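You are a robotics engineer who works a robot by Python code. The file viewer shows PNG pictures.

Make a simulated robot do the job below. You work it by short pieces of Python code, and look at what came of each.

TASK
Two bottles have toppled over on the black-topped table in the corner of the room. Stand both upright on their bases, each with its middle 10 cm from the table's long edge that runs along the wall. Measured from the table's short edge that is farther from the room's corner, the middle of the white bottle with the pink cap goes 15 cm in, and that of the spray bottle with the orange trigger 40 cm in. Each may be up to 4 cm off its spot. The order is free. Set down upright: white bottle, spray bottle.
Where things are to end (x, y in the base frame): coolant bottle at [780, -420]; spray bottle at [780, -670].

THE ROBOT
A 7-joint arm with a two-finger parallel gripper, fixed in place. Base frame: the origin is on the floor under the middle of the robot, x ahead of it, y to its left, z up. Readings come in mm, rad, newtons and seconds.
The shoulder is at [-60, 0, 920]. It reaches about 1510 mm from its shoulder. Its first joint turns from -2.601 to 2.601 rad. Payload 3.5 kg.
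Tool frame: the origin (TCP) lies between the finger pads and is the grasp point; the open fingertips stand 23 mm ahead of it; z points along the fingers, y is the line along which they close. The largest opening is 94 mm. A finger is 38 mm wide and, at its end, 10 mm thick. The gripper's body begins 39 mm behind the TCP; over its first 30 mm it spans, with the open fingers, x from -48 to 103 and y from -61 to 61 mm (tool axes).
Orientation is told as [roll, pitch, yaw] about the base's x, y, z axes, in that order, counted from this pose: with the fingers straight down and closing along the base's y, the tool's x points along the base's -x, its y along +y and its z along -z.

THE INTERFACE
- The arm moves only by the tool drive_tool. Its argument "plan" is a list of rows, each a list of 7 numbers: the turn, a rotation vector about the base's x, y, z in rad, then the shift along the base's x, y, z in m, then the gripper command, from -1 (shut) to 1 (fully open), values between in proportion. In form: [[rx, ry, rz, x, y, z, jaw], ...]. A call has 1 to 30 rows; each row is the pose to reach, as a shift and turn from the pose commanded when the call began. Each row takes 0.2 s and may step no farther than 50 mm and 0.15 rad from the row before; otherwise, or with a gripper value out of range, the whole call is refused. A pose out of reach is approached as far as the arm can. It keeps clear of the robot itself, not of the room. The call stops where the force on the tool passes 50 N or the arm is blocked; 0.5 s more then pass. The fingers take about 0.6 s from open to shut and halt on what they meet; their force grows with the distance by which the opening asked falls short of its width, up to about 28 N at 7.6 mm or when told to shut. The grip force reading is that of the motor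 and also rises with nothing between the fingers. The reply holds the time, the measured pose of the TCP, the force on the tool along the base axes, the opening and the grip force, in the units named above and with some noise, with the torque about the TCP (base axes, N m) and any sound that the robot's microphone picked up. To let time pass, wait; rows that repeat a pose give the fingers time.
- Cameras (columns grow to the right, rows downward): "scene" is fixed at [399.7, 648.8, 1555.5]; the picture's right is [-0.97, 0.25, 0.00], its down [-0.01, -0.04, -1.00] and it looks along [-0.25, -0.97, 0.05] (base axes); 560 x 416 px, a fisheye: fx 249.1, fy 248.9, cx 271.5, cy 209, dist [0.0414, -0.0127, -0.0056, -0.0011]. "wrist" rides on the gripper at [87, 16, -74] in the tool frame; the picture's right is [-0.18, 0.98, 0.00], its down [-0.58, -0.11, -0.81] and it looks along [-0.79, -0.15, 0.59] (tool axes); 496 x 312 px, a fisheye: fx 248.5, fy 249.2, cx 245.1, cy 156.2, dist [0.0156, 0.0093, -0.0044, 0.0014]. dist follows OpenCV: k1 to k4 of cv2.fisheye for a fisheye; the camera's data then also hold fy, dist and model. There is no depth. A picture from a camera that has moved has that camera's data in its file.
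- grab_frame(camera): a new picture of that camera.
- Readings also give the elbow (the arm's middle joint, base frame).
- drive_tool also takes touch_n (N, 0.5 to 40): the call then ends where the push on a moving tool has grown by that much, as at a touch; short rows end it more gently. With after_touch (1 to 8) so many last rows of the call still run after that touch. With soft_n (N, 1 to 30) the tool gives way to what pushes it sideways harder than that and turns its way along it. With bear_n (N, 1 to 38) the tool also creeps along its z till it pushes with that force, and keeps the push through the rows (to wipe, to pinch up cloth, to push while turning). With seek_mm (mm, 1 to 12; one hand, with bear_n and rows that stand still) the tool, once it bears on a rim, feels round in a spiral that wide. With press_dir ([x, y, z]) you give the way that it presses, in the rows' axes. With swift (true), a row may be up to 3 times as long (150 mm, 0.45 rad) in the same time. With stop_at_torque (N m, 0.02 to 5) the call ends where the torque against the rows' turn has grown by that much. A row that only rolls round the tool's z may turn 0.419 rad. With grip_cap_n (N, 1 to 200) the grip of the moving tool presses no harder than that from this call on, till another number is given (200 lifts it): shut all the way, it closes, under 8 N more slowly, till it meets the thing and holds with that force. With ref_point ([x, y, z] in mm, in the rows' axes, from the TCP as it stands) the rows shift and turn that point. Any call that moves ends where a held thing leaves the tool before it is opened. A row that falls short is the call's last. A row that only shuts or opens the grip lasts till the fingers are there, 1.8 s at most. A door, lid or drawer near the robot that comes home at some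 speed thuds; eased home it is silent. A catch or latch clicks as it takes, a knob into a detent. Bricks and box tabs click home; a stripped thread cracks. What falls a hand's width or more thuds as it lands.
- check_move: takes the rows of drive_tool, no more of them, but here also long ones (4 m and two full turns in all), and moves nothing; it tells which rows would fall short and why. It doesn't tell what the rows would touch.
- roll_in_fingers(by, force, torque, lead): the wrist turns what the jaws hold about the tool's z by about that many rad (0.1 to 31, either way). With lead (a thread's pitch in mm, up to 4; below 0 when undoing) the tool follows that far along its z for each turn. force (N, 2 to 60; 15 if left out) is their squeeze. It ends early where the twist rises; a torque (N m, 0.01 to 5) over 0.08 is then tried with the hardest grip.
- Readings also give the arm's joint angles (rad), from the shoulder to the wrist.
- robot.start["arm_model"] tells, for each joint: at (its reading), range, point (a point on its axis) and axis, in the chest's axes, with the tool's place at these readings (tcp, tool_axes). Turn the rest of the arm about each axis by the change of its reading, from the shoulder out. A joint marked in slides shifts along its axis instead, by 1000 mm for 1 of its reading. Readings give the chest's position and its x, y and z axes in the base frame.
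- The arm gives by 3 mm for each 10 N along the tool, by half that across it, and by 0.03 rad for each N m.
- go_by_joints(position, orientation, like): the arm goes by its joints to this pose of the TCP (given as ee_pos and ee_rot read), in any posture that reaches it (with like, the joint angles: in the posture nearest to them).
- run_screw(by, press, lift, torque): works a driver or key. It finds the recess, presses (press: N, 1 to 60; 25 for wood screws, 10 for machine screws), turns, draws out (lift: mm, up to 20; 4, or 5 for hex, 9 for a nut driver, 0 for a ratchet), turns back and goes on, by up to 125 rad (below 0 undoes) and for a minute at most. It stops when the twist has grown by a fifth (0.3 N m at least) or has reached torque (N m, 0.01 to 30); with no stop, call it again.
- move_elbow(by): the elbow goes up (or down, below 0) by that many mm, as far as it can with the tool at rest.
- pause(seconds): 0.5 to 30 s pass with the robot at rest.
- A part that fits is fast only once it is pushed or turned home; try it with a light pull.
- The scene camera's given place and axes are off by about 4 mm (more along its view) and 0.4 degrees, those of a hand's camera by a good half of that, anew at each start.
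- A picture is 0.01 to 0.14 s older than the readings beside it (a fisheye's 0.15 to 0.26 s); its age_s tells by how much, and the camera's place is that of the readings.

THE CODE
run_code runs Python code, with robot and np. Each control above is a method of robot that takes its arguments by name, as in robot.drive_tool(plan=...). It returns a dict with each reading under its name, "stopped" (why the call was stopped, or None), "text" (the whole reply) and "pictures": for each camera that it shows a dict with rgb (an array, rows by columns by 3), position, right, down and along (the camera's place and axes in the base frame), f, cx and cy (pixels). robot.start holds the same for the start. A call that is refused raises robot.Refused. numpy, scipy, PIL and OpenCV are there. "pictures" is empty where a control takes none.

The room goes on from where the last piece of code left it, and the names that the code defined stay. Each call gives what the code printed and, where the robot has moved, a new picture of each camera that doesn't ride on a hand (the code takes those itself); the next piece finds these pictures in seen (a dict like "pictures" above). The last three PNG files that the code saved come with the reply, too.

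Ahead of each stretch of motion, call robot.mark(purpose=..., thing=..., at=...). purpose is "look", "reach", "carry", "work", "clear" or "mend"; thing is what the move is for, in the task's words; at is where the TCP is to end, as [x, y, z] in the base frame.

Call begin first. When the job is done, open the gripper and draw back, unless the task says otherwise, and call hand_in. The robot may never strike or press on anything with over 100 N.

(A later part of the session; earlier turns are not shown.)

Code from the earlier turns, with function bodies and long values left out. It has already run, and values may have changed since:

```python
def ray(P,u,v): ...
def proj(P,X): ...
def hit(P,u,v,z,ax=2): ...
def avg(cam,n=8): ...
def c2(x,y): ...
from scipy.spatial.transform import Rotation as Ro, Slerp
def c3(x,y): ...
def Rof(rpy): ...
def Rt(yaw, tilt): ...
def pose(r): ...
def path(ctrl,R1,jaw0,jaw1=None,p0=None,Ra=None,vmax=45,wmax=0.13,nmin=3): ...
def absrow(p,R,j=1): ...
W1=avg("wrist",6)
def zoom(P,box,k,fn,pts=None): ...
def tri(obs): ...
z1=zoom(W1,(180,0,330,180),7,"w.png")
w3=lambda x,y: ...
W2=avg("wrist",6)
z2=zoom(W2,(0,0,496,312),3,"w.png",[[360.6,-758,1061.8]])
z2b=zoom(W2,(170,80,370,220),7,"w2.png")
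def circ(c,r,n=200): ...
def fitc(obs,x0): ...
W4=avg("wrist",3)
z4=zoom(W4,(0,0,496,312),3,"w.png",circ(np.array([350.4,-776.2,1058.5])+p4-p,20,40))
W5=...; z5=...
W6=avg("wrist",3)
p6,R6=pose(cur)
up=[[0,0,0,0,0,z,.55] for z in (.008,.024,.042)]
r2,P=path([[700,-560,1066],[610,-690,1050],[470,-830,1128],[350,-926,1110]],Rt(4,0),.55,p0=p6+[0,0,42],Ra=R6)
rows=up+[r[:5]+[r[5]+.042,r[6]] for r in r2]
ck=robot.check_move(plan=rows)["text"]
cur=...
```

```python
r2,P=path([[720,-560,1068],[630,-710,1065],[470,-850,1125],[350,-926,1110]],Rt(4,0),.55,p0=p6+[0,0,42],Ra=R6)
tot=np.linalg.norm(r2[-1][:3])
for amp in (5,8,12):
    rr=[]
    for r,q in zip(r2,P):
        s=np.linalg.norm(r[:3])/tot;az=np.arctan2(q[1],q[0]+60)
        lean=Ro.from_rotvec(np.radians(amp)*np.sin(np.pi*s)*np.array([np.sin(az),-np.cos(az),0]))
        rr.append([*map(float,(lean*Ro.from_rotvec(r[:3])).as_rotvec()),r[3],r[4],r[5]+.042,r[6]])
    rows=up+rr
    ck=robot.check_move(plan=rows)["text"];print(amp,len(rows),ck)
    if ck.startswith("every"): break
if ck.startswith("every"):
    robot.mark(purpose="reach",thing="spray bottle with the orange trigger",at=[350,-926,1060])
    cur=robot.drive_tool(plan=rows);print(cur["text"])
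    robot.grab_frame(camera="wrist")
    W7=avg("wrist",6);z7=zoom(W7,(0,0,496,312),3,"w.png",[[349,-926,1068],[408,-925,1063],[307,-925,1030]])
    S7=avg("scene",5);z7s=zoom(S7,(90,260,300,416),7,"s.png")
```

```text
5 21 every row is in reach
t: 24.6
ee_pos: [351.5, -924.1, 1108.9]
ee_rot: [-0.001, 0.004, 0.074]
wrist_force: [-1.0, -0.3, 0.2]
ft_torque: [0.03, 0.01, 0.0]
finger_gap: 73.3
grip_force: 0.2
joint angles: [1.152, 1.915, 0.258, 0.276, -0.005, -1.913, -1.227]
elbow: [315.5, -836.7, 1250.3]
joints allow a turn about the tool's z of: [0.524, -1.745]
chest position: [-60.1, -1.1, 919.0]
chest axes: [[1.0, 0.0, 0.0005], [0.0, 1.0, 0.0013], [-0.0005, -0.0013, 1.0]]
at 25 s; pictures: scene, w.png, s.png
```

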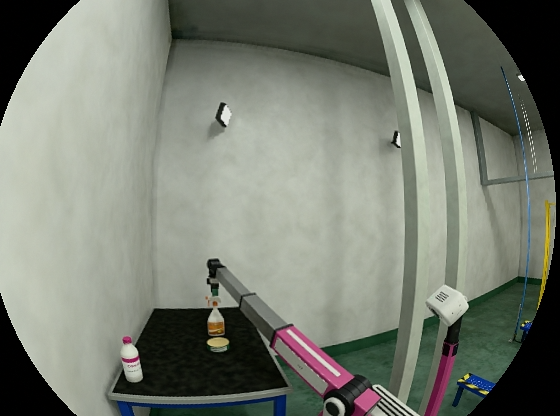

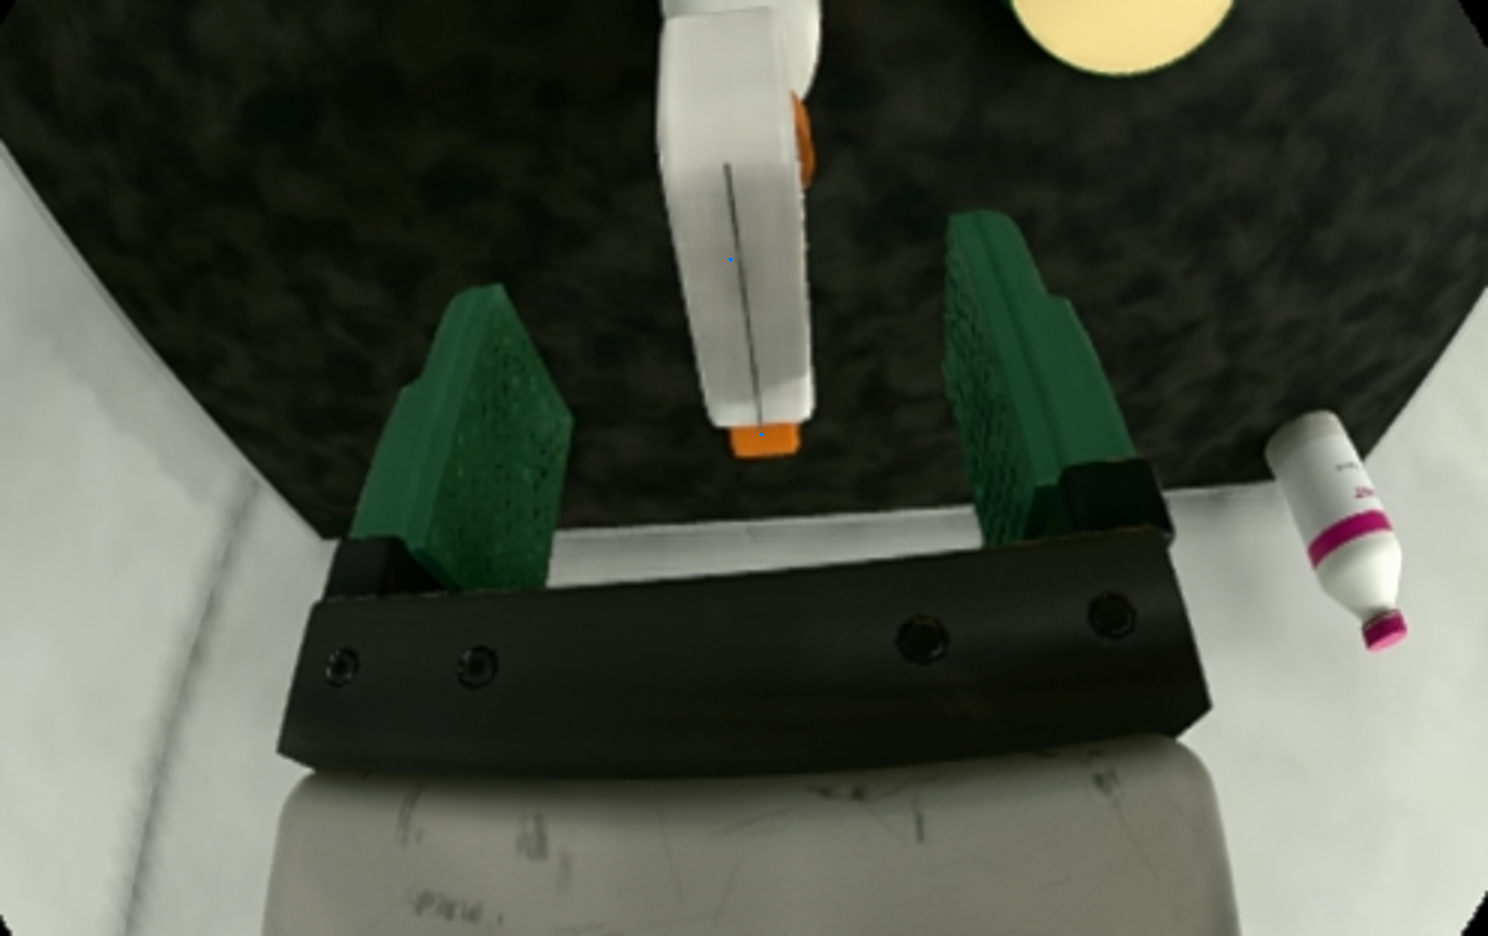

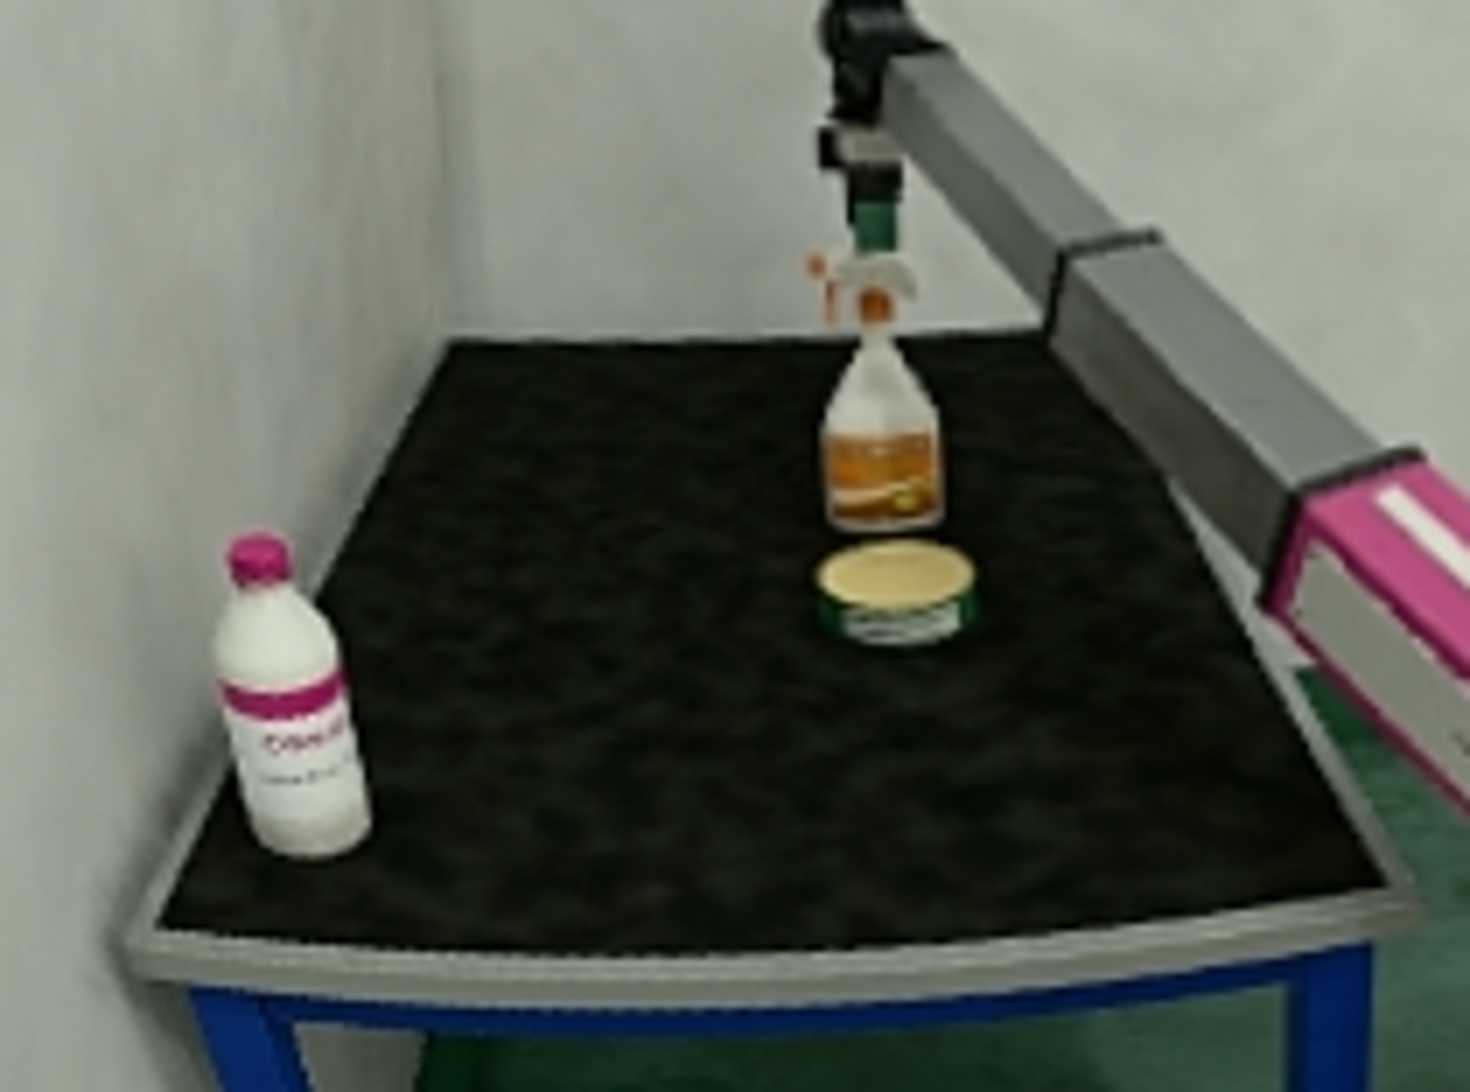

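```python
print('nozzle tip top',tri([(W7,z7(766,456)),(W1,z1(888,1162))]))
print('head front top',tri([(W7,z7(762,423)),(W1,z1(830,1178))]))
for z in (1066,1070):
    a=hit(W7,*z7(727,165),z);b=hit(W7,*z7(761,420),z);print(a.round(1),b.round(1),np.degrees(np.arctan2(*(b-a)[1::-1])))
print([hit(W7,*z7(*q),1065).round(1) for q in [(661,160),(707,415),(680,280)]])
print([hit(W7,*z7(*q),1042).round(1) for q in [(803,200),(810,320)]])
print('white cap',hit(W7,*z7(1386,638),1024).round())
```

```text
nozzle tip top (array([ 407.8, -923.8, 1070.1]), [array([ 0.1, -0.3]), array([0.1, 0.1])])
head front top (array([ 389.9, -923.1, 1073.1]), [array([ 0.5, -2. ]), array([0.5, 0.4])])
[ 329.8 -924.2 1066. ] [ 399.3 -924.3 1066. ] -0.10062920756241933
[ 327.5 -923.8 1070. ] [ 394.6 -924.  1070. ] -0.10062920756242268
[array([ 327.9, -935.6, 1065. ]), array([ 397.2, -937.1, 1065. ]), array([ 355.6, -936.7, 1065. ])]
[array([ 354.2, -910.7, 1042. ]), array([ 390.1, -910.7, 1042. ])]
white cap [ 760. -437. 1024.]
at 25 s; pictures: none, as the robot has not moved
```

```python
robot.mark(purpose="reach",thing="spray bottle with the orange trigger",at=[350,-924,1056])
# rows count from the commanded pose (350,-926,1110)
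rows,P=path([[350,-924.3,1056]],Rt(0,0),.55,.25,p0=np.array([350.5,-925.3,1109.5]),Ra=pose(cur)[1],vmax=22)
cur=robot.drive_tool(plan=rows);print(cur["text"])
robot.grab_frame(camera="wrist")
W8=avg("wrist",3);z8=zoom(W8,(0,0,496,312),3,"w0.png")
p8,R8=pose(cur)
if cur['stopped'] is None and abs(p8[1]+924)<2.5 and np.linalg.norm(cur['wrist_force'])<3:
    cur=robot.drive_tool(plan=[[0,0,0,0,0,0,-1]]);print(cur["text"]);zg=cur['ee_pos'][2]
    if 20<cur['finger_gap']<33:
        robot.mark(purpose="carry",thing="spray bottle with the orange trigger",at=[780,-670,1056])
        cur=robot.drive_tool(plan=[[0,0,0,0,0,z,-1] for z in (.004,.013,.024,.030)]);print(cur["text"])
    robot.grab_frame(camera="wrist")
    W9=avg("wrist",3);z9=zoom(W9,(0,0,496,312),3,"w.png")
    S9=avg("scene",3);zoom(S9,(150,250,300,380),8,"s.png")
```

```text
t: 26.1
ee_pos: [350.1, -925.0, 1056.5]
ee_rot: [0.003, -0.008, 0.001]
wrist_force: [0.1, 0.6, 0.2]
ft_torque: [0.02, -0.02, 0.01]
finger_gap: 58.4
grip_force: 0.1
joint angles: [1.154, 1.869, 0.25, 0.267, 0.005, -1.868, -1.154]
elbow: [308.7, -835.4, 1201.0]
joints allow a turn about the tool's z of: [4.014, -1.745]
chest position: [-60.1, -1.1, 919.0]
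chest axes: [[1.0, 0.0, 0.0005], [0.0, 1.0, 0.0013], [-0.0005, -0.0013, 1.0]]
t: 26.7
ee_pos: [349.9, -925.1, 1056.8]
ee_rot: [0.003, -0.008, 0.001]
wrist_force: [0.3, 0.5, -0.5]
mean force: [0.09, 0.14, 0.09]
ft_torque: [-0.04, -0.03, 0.0]
finger_gap: 24.1
grip_force: 27.9
joint angles: [1.155, 1.869, 0.25, 0.267, 0.005, -1.868, -1.154]
elbow: [308.7, -835.4, 1201.0]
joints allow a turn about the tool's z of: [4.014, -1.745]
chest position: [-60.1, -1.1, 919.0]
chest axes: [[1.0, 0.0, 0.0004], [0.0, 1.0, 0.0014], [-0.0004, -0.0014, 1.0]]
t: 27.8
ee_pos: [350.0, -925.8, 1085.2]
ee_rot: [0.004, -0.005, -0.001]
wrist_force: [-1.6, -0.9, -6.8]
ft_torque: [-0.01, 0.02, 0.0]
finger_gap: 24.1
grip_force: 27.4
joint angles: [1.154, 1.895, 0.255, 0.271, 0.007, -1.894, -1.152]
elbow: [313.6, -839.3, 1227.4]
joints allow a turn about the tool's z of: [0.524, -1.745]
chest position: [-60.1, -1.5, 918.9]
chest axes: [[1.0, 0.0, 0.0004], [0.0, 1.0, 0.0017], [-0.0004, -0.0017, 1.0]]
at 28 s; pictures: scene, w0.png, w.png, s.png
```

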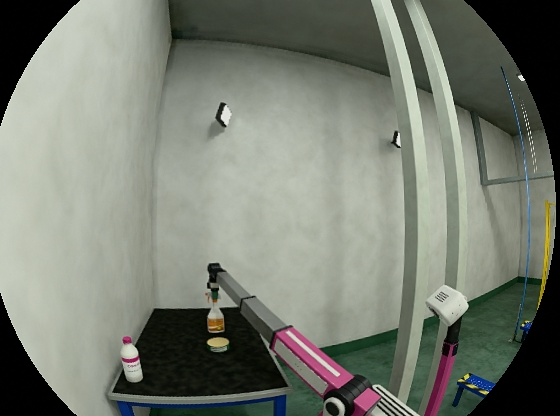

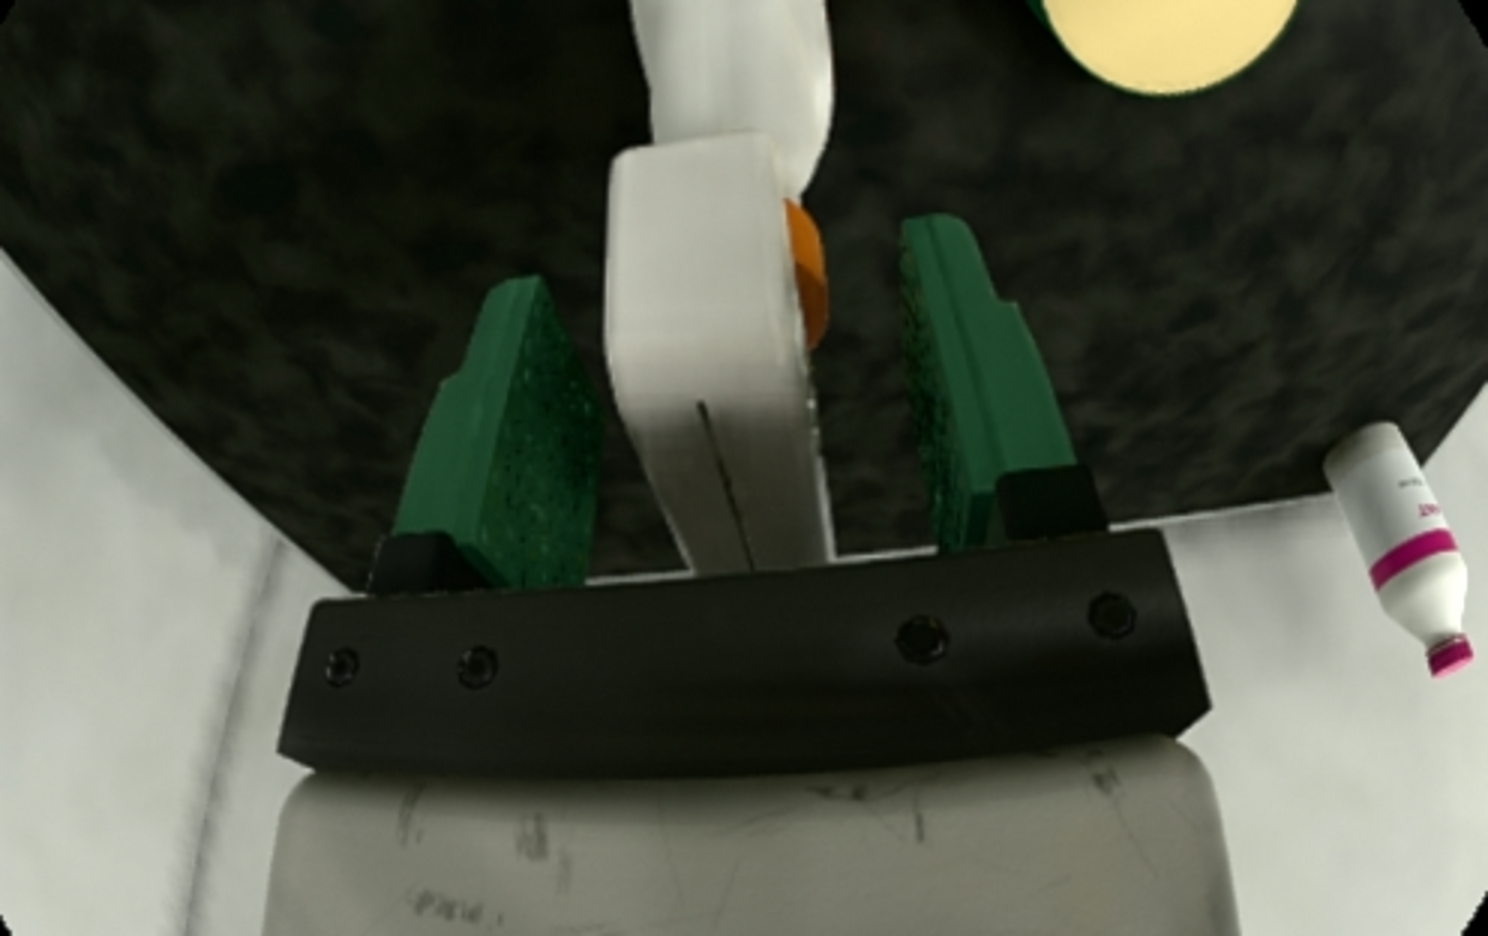

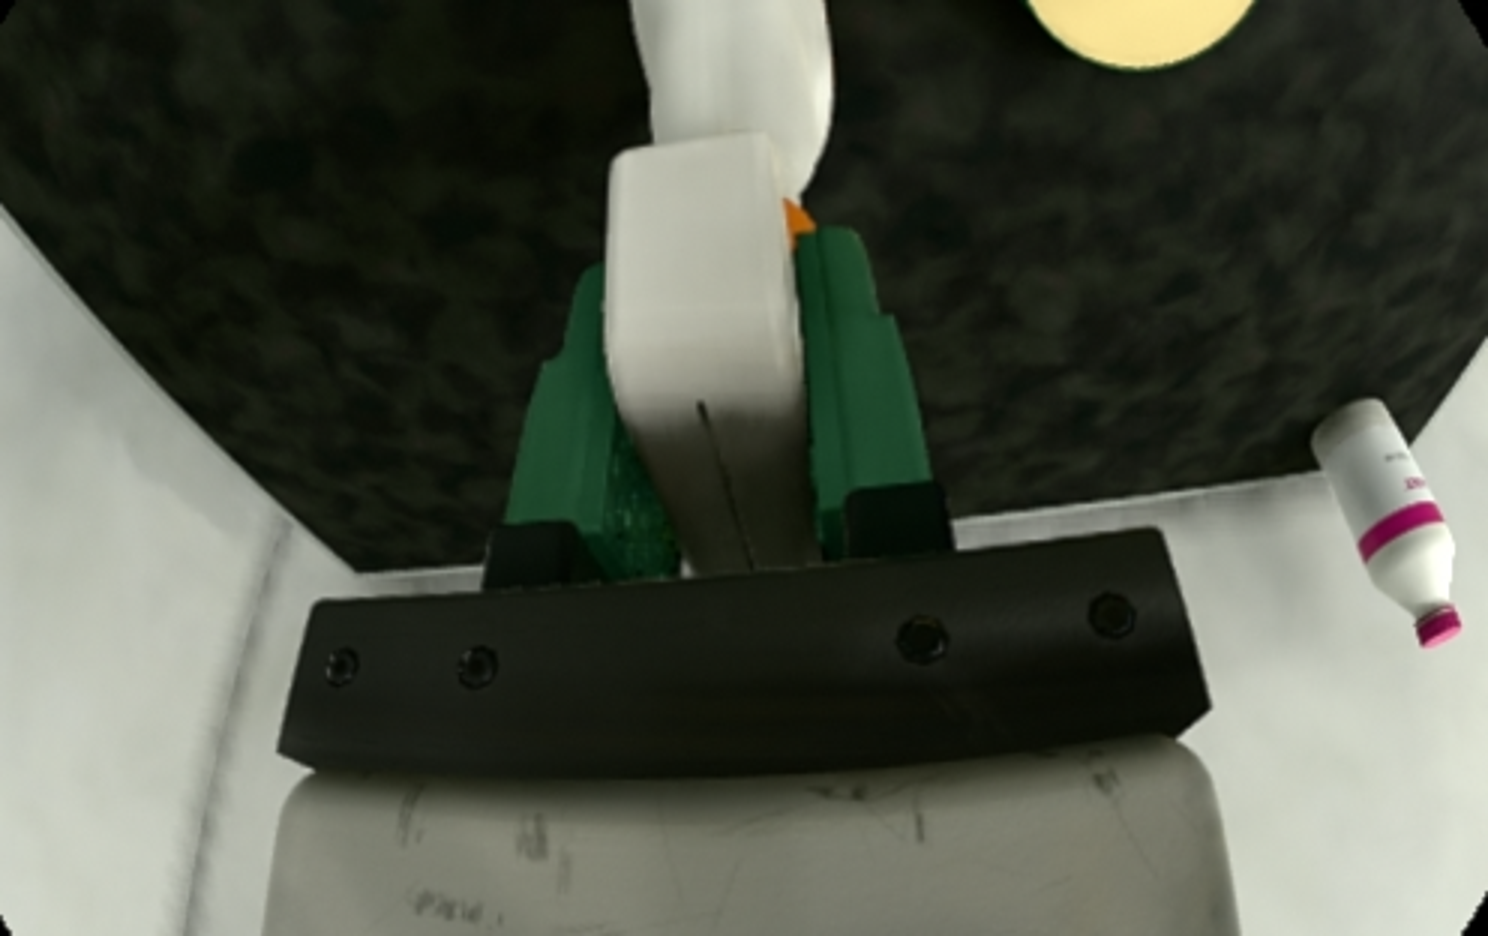

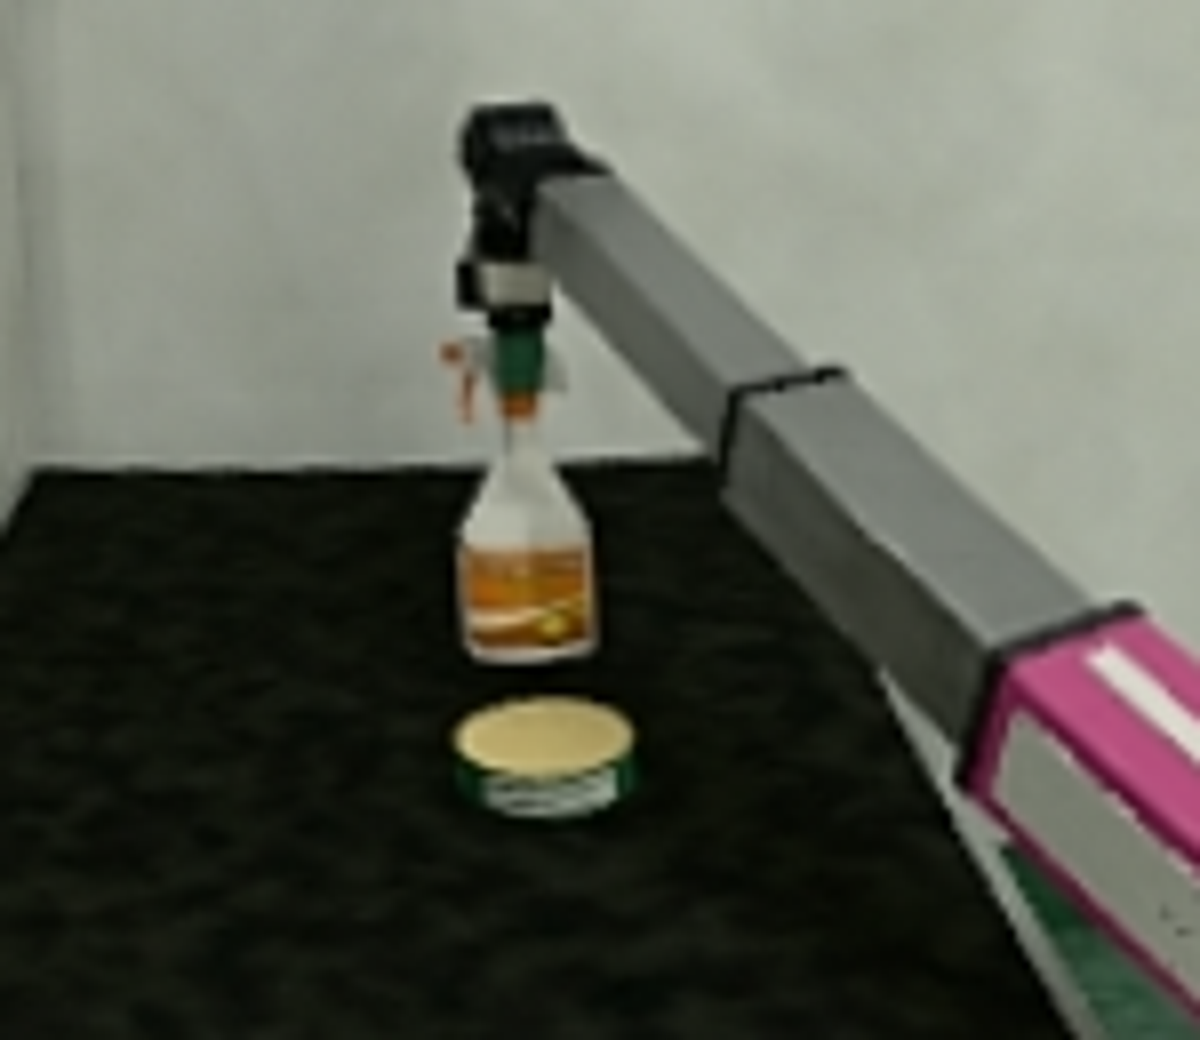

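```python
rows,P=path([[540,-890,1098],[740,-730,1092],[780,-670,1071]],Rof([0.003,-0.006,0.0]),-1,vmax=36)
ck=robot.check_move(plan=rows)["text"];print(len(rows),ck)
if ck.startswith("every"):
    cur=robot.drive_tool(plan=rows);print(cur["text"])
    if cur['stopped'] is None and cur['wrist_force'][2]<-4:
        zs=[-.004,-.007,-.0095,-.0115,-.013,-.0145,-.016,-.0175,-.019,-.0205,-.022,-.0235]
        cur=robot.drive_tool(plan=[[0,0,0,0,0,z,-1] for z in zs],touch_n=6);print(cur["text"])
    robot.grab_frame(camera="wrist")
    W10=avg("wrist",3);z10=zoom(W10,(0,0,496,312),3,"w.png")
    S10=avg("scene",5);zoom(S10,(90,260,300,416),7,"s.png")
```

```text
17 every row is in reach
t: 32.3
ee_pos: [778.9, -670.8, 1071.1]
ee_rot: [0.004, -0.005, -0.001]
wrist_force: [-0.2, -0.4, -8.5]
ft_torque: [0.0, 0.01, 0.01]
finger_gap: 24.1
grip_force: 28.1
joint angles: [0.675, 1.866, 0.283, 0.298, 0.005, -1.862, -0.674]
elbow: [702.7, -612.0, 1216.6]
joints allow a turn about the tool's z of: [3.665, -2.269]
chest position: [-59.7, -1.0, 919.0]
chest axes: [[1.0, 0.0001, 0.0], [-0.0001, 1.0, 0.0012], [0.0, -0.0012, 1.0]]
t: 34.8
ee_pos: [779.8, -671.2, 1056.8]
ee_rot: [0.005, -0.008, 0.0]
wrist_force: [0.4, 0.0, -8.2]
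ft_torque: [-0.01, 0.0, 0.01]
finger_gap: 24.1
grip_force: 28.0
joint angles: [0.674, 1.852, 0.281, 0.295, 0.005, -1.848, -0.672]
elbow: [705.0, -609.1, 1203.9]
joints allow a turn about the tool's z of: [3.665, -2.269]
chest position: [-59.7, -1.0, 919.0]
chest axes: [[1.0, 0.0, 0.0], [0.0, 1.0, 0.0012], [0.0, -0.0012, 1.0]]
stopped in row 10: the force on the tool changed by as much as was asked; the commanded pose now lies on the row's line, as far along as the tool got
at 35 s; pictures: scene, w.png, s.png
```

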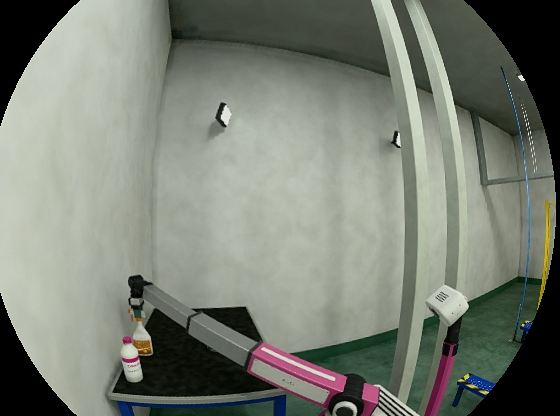

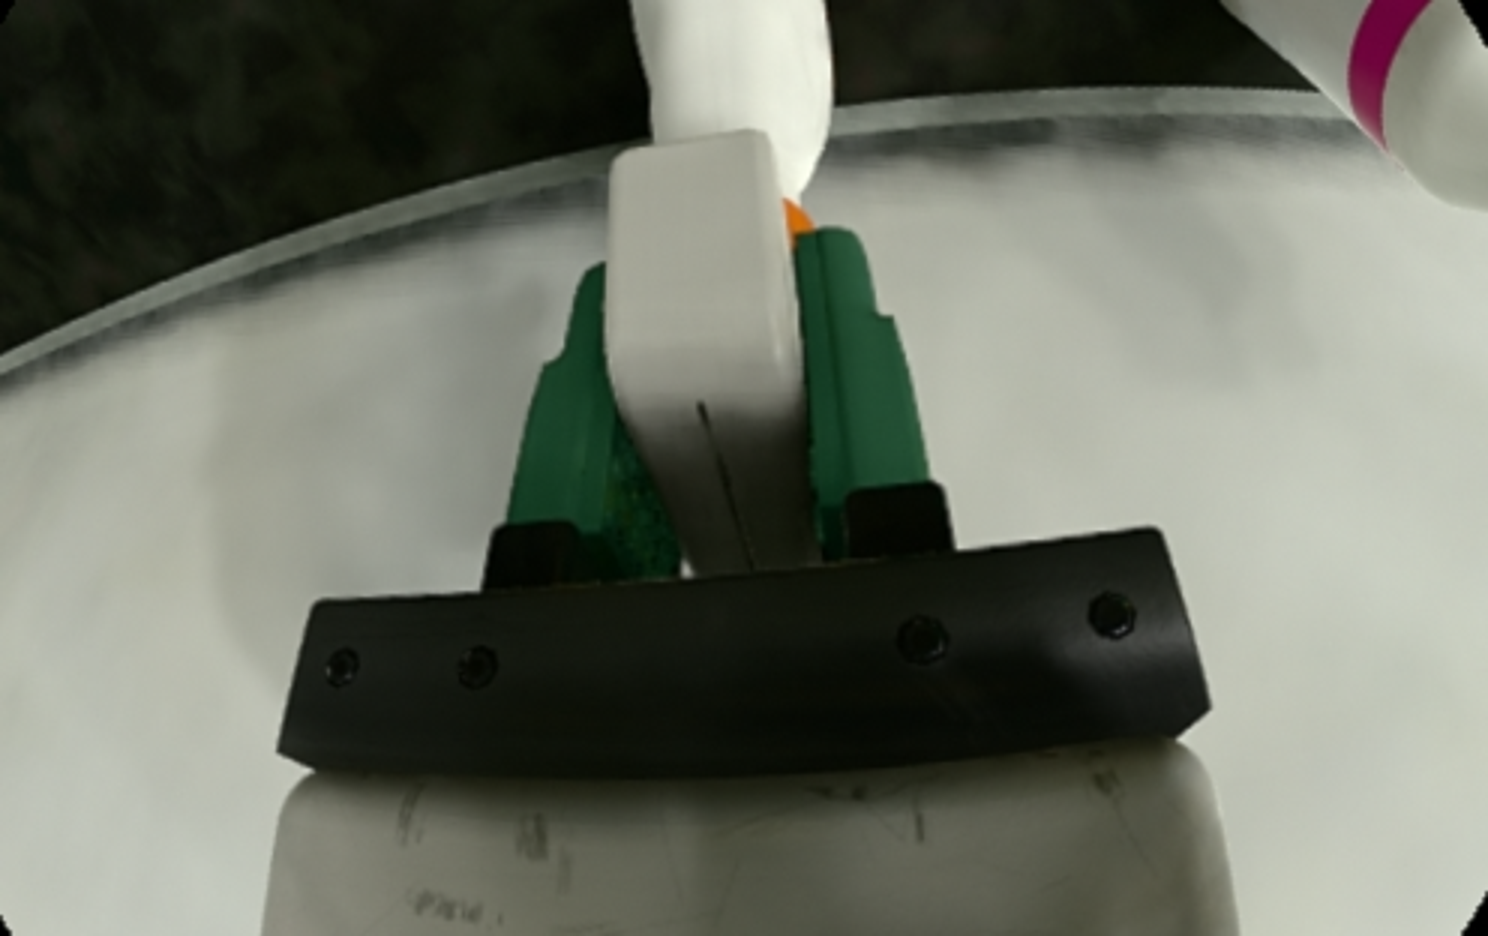

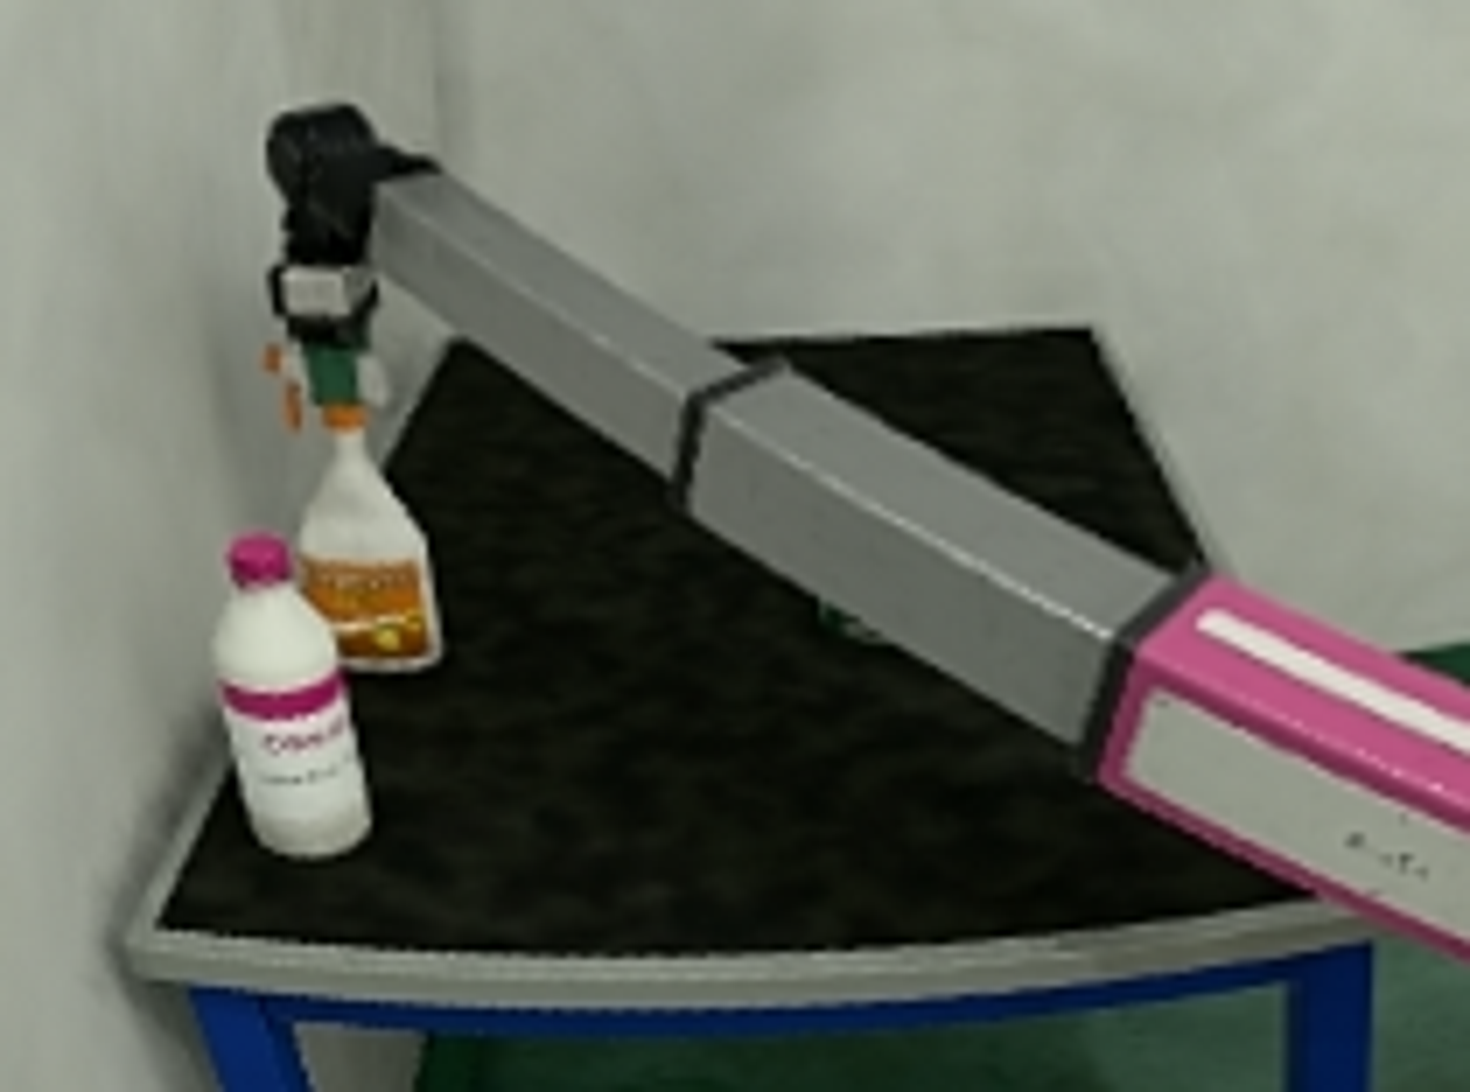

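```python
cur=robot.drive_tool(plan=[[0,0,0,0,0,-.002,-1],[0,0,0,0,0,-.0035,-1]]);print(cur["text"])
robot.mark(purpose="clear",thing="spray bottle with the orange trigger",at=[600,-640,1120])
cur=robot.drive_tool(plan=[[0,0,0,0,0,0,1]]);print(cur["text"])
p11,R11=pose(cur)
up=[[0,0,0,0,0,z,1] for z in (.008,.025,.048)]
r2,P=path([[750,-671,1125],[600,-640,1120]],Rt(8,12),1,p0=p11+[0,0,48],Ra=R11)
rows=up+[r[:5]+[r[5]+.048,r[6]] for r in r2]
ck=robot.check_move(plan=rows)["text"];print(P.round(),ck)
if ck.startswith("every") and cur['finger_gap']>85:
    cur=robot.drive_tool(plan=rows);print(cur["text"])
robot.grab_frame(camera="wrist")
W11=avg("wrist",4);z11=zoom(W11,(0,0,496,312),3,"w.png",np.r_[circ([780,-420,802],43,30),circ([780,-420,1024],20,16),[[780,-670,z] for z in range(800,1080,30)],[[880,y,800] for y in range(-1000,-269,20)],[[x,-270,800] for x in range(600,881,20)]])
S11=avg("scene",6);zoom(S11,(90,260,300,416),7,"s.png")
```

```text
t: 35.3
ee_pos: [779.4, -671.0, 1056.8]
ee_rot: [0.003, -0.01, 0.0]
wrist_force: [0.8, -0.3, 1.2]
ft_torque: [-0.04, 0.01, 0.03]
finger_gap: 24.1
grip_force: 27.5
joint angles: [0.674, 1.852, 0.281, 0.295, 0.005, -1.847, -0.674]
elbow: [703.5, -610.4, 1201.3]
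joints allow a turn about the tool's z of: [3.665, -2.269]
chest position: [-59.8, -0.8, 919.0]
chest axes: [[1.0, 0.0, 0.0002], [0.0, 1.0, 0.0009], [-0.0002, -0.0009, 1.0]]
t: 36.7
ee_pos: [779.9, -671.2, 1056.6]
ee_rot: [0.005, -0.008, 0.0]
wrist_force: [0.7, -0.6, 0.5]
mean force: [0.32, -0.17, -1.29]
ft_torque: [0.03, -0.01, 0.02]
finger_gap: 93.8
grip_force: 0.1
joint angles: [0.674, 1.852, 0.281, 0.295, 0.005, -1.848, -0.672]
elbow: [703.7, -612.4, 1201.5]
joints allow a turn about the tool's z of: [3.665, -2.269]
chest position: [-59.9, -0.7, 919.0]
chest axes: [[1.0, 0.0, 0.0002], [0.0, 1.0, 0.0009], [-0.0002, -0.0009, 1.0]]
[[ 770. -671. 1109.]
 [ 747. -668. 1115.]
 [ 710. -662. 1119.]
 [ 671. -654. 1121.]
 [ 634. -647. 1121.]
 [ 610. -642. 1120.]
 [ 600. -640. 1120.]] every row is in reach
t: 39.6
ee_pos: [600.7, -639.1, 1116.6]
ee_rot: [-0.001, -0.207, 0.134]
wrist_force: [-0.8, -0.7, 0.3]
ft_torque: [0.01, 0.02, 0.02]
finger_gap: 93.8
grip_force: 0.2
joint angles: [0.799, 1.96, 0.208, 0.222, 0.169, -1.831, -0.878]
elbow: [498.1, -578.1, 1250.4]
joints allow a turn about the tool's z of: [3.84, -2.094]
chest position: [-60.0, -0.7, 919.0]
chest axes: [[1.0, -0.0001, 0.0003], [0.0001, 1.0, 0.0009], [-0.0003, -0.0009, 1.0]]
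at 40 s; pictures: scene, w.png, s.png
```

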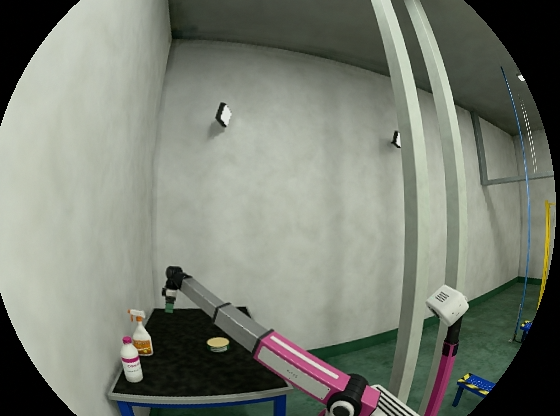

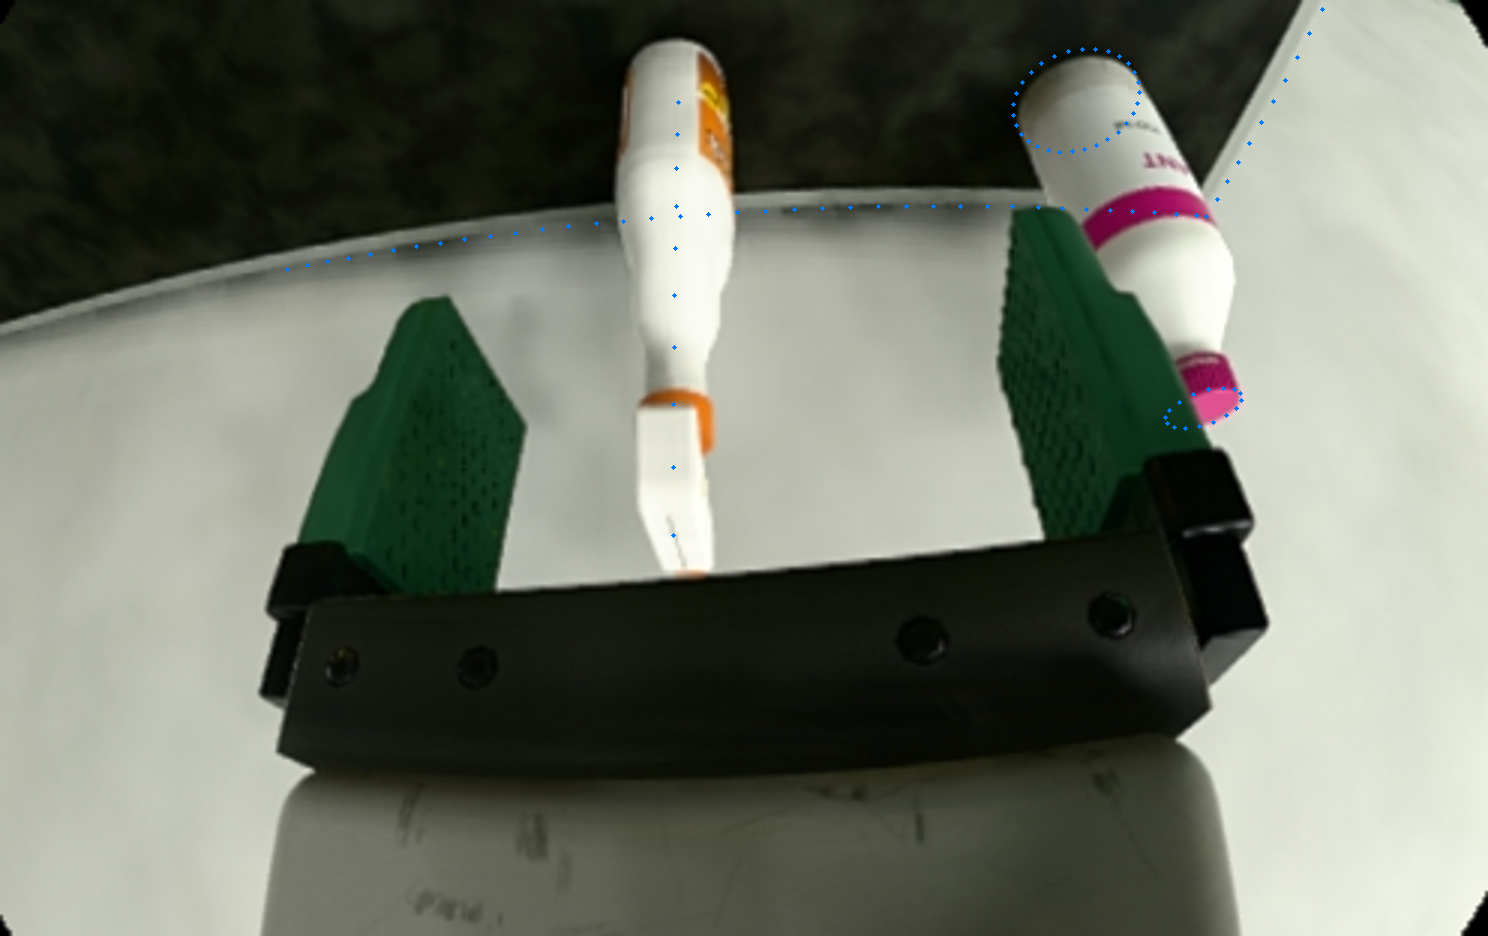

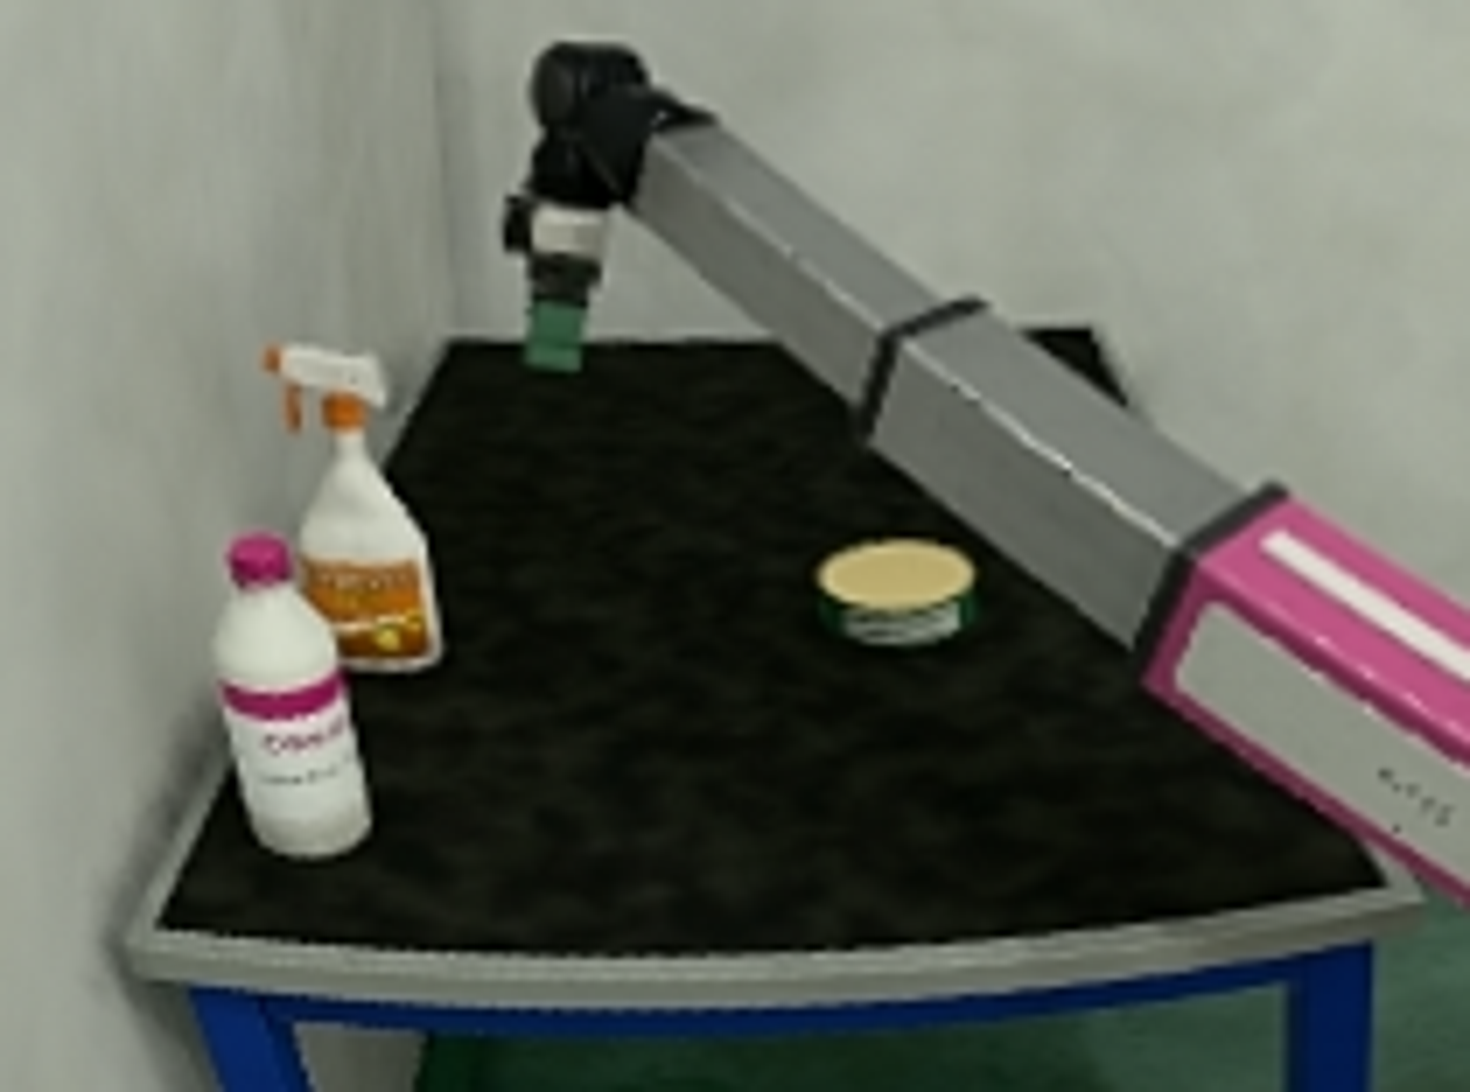

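Request:
hand_in()

```text
Handed in.
```

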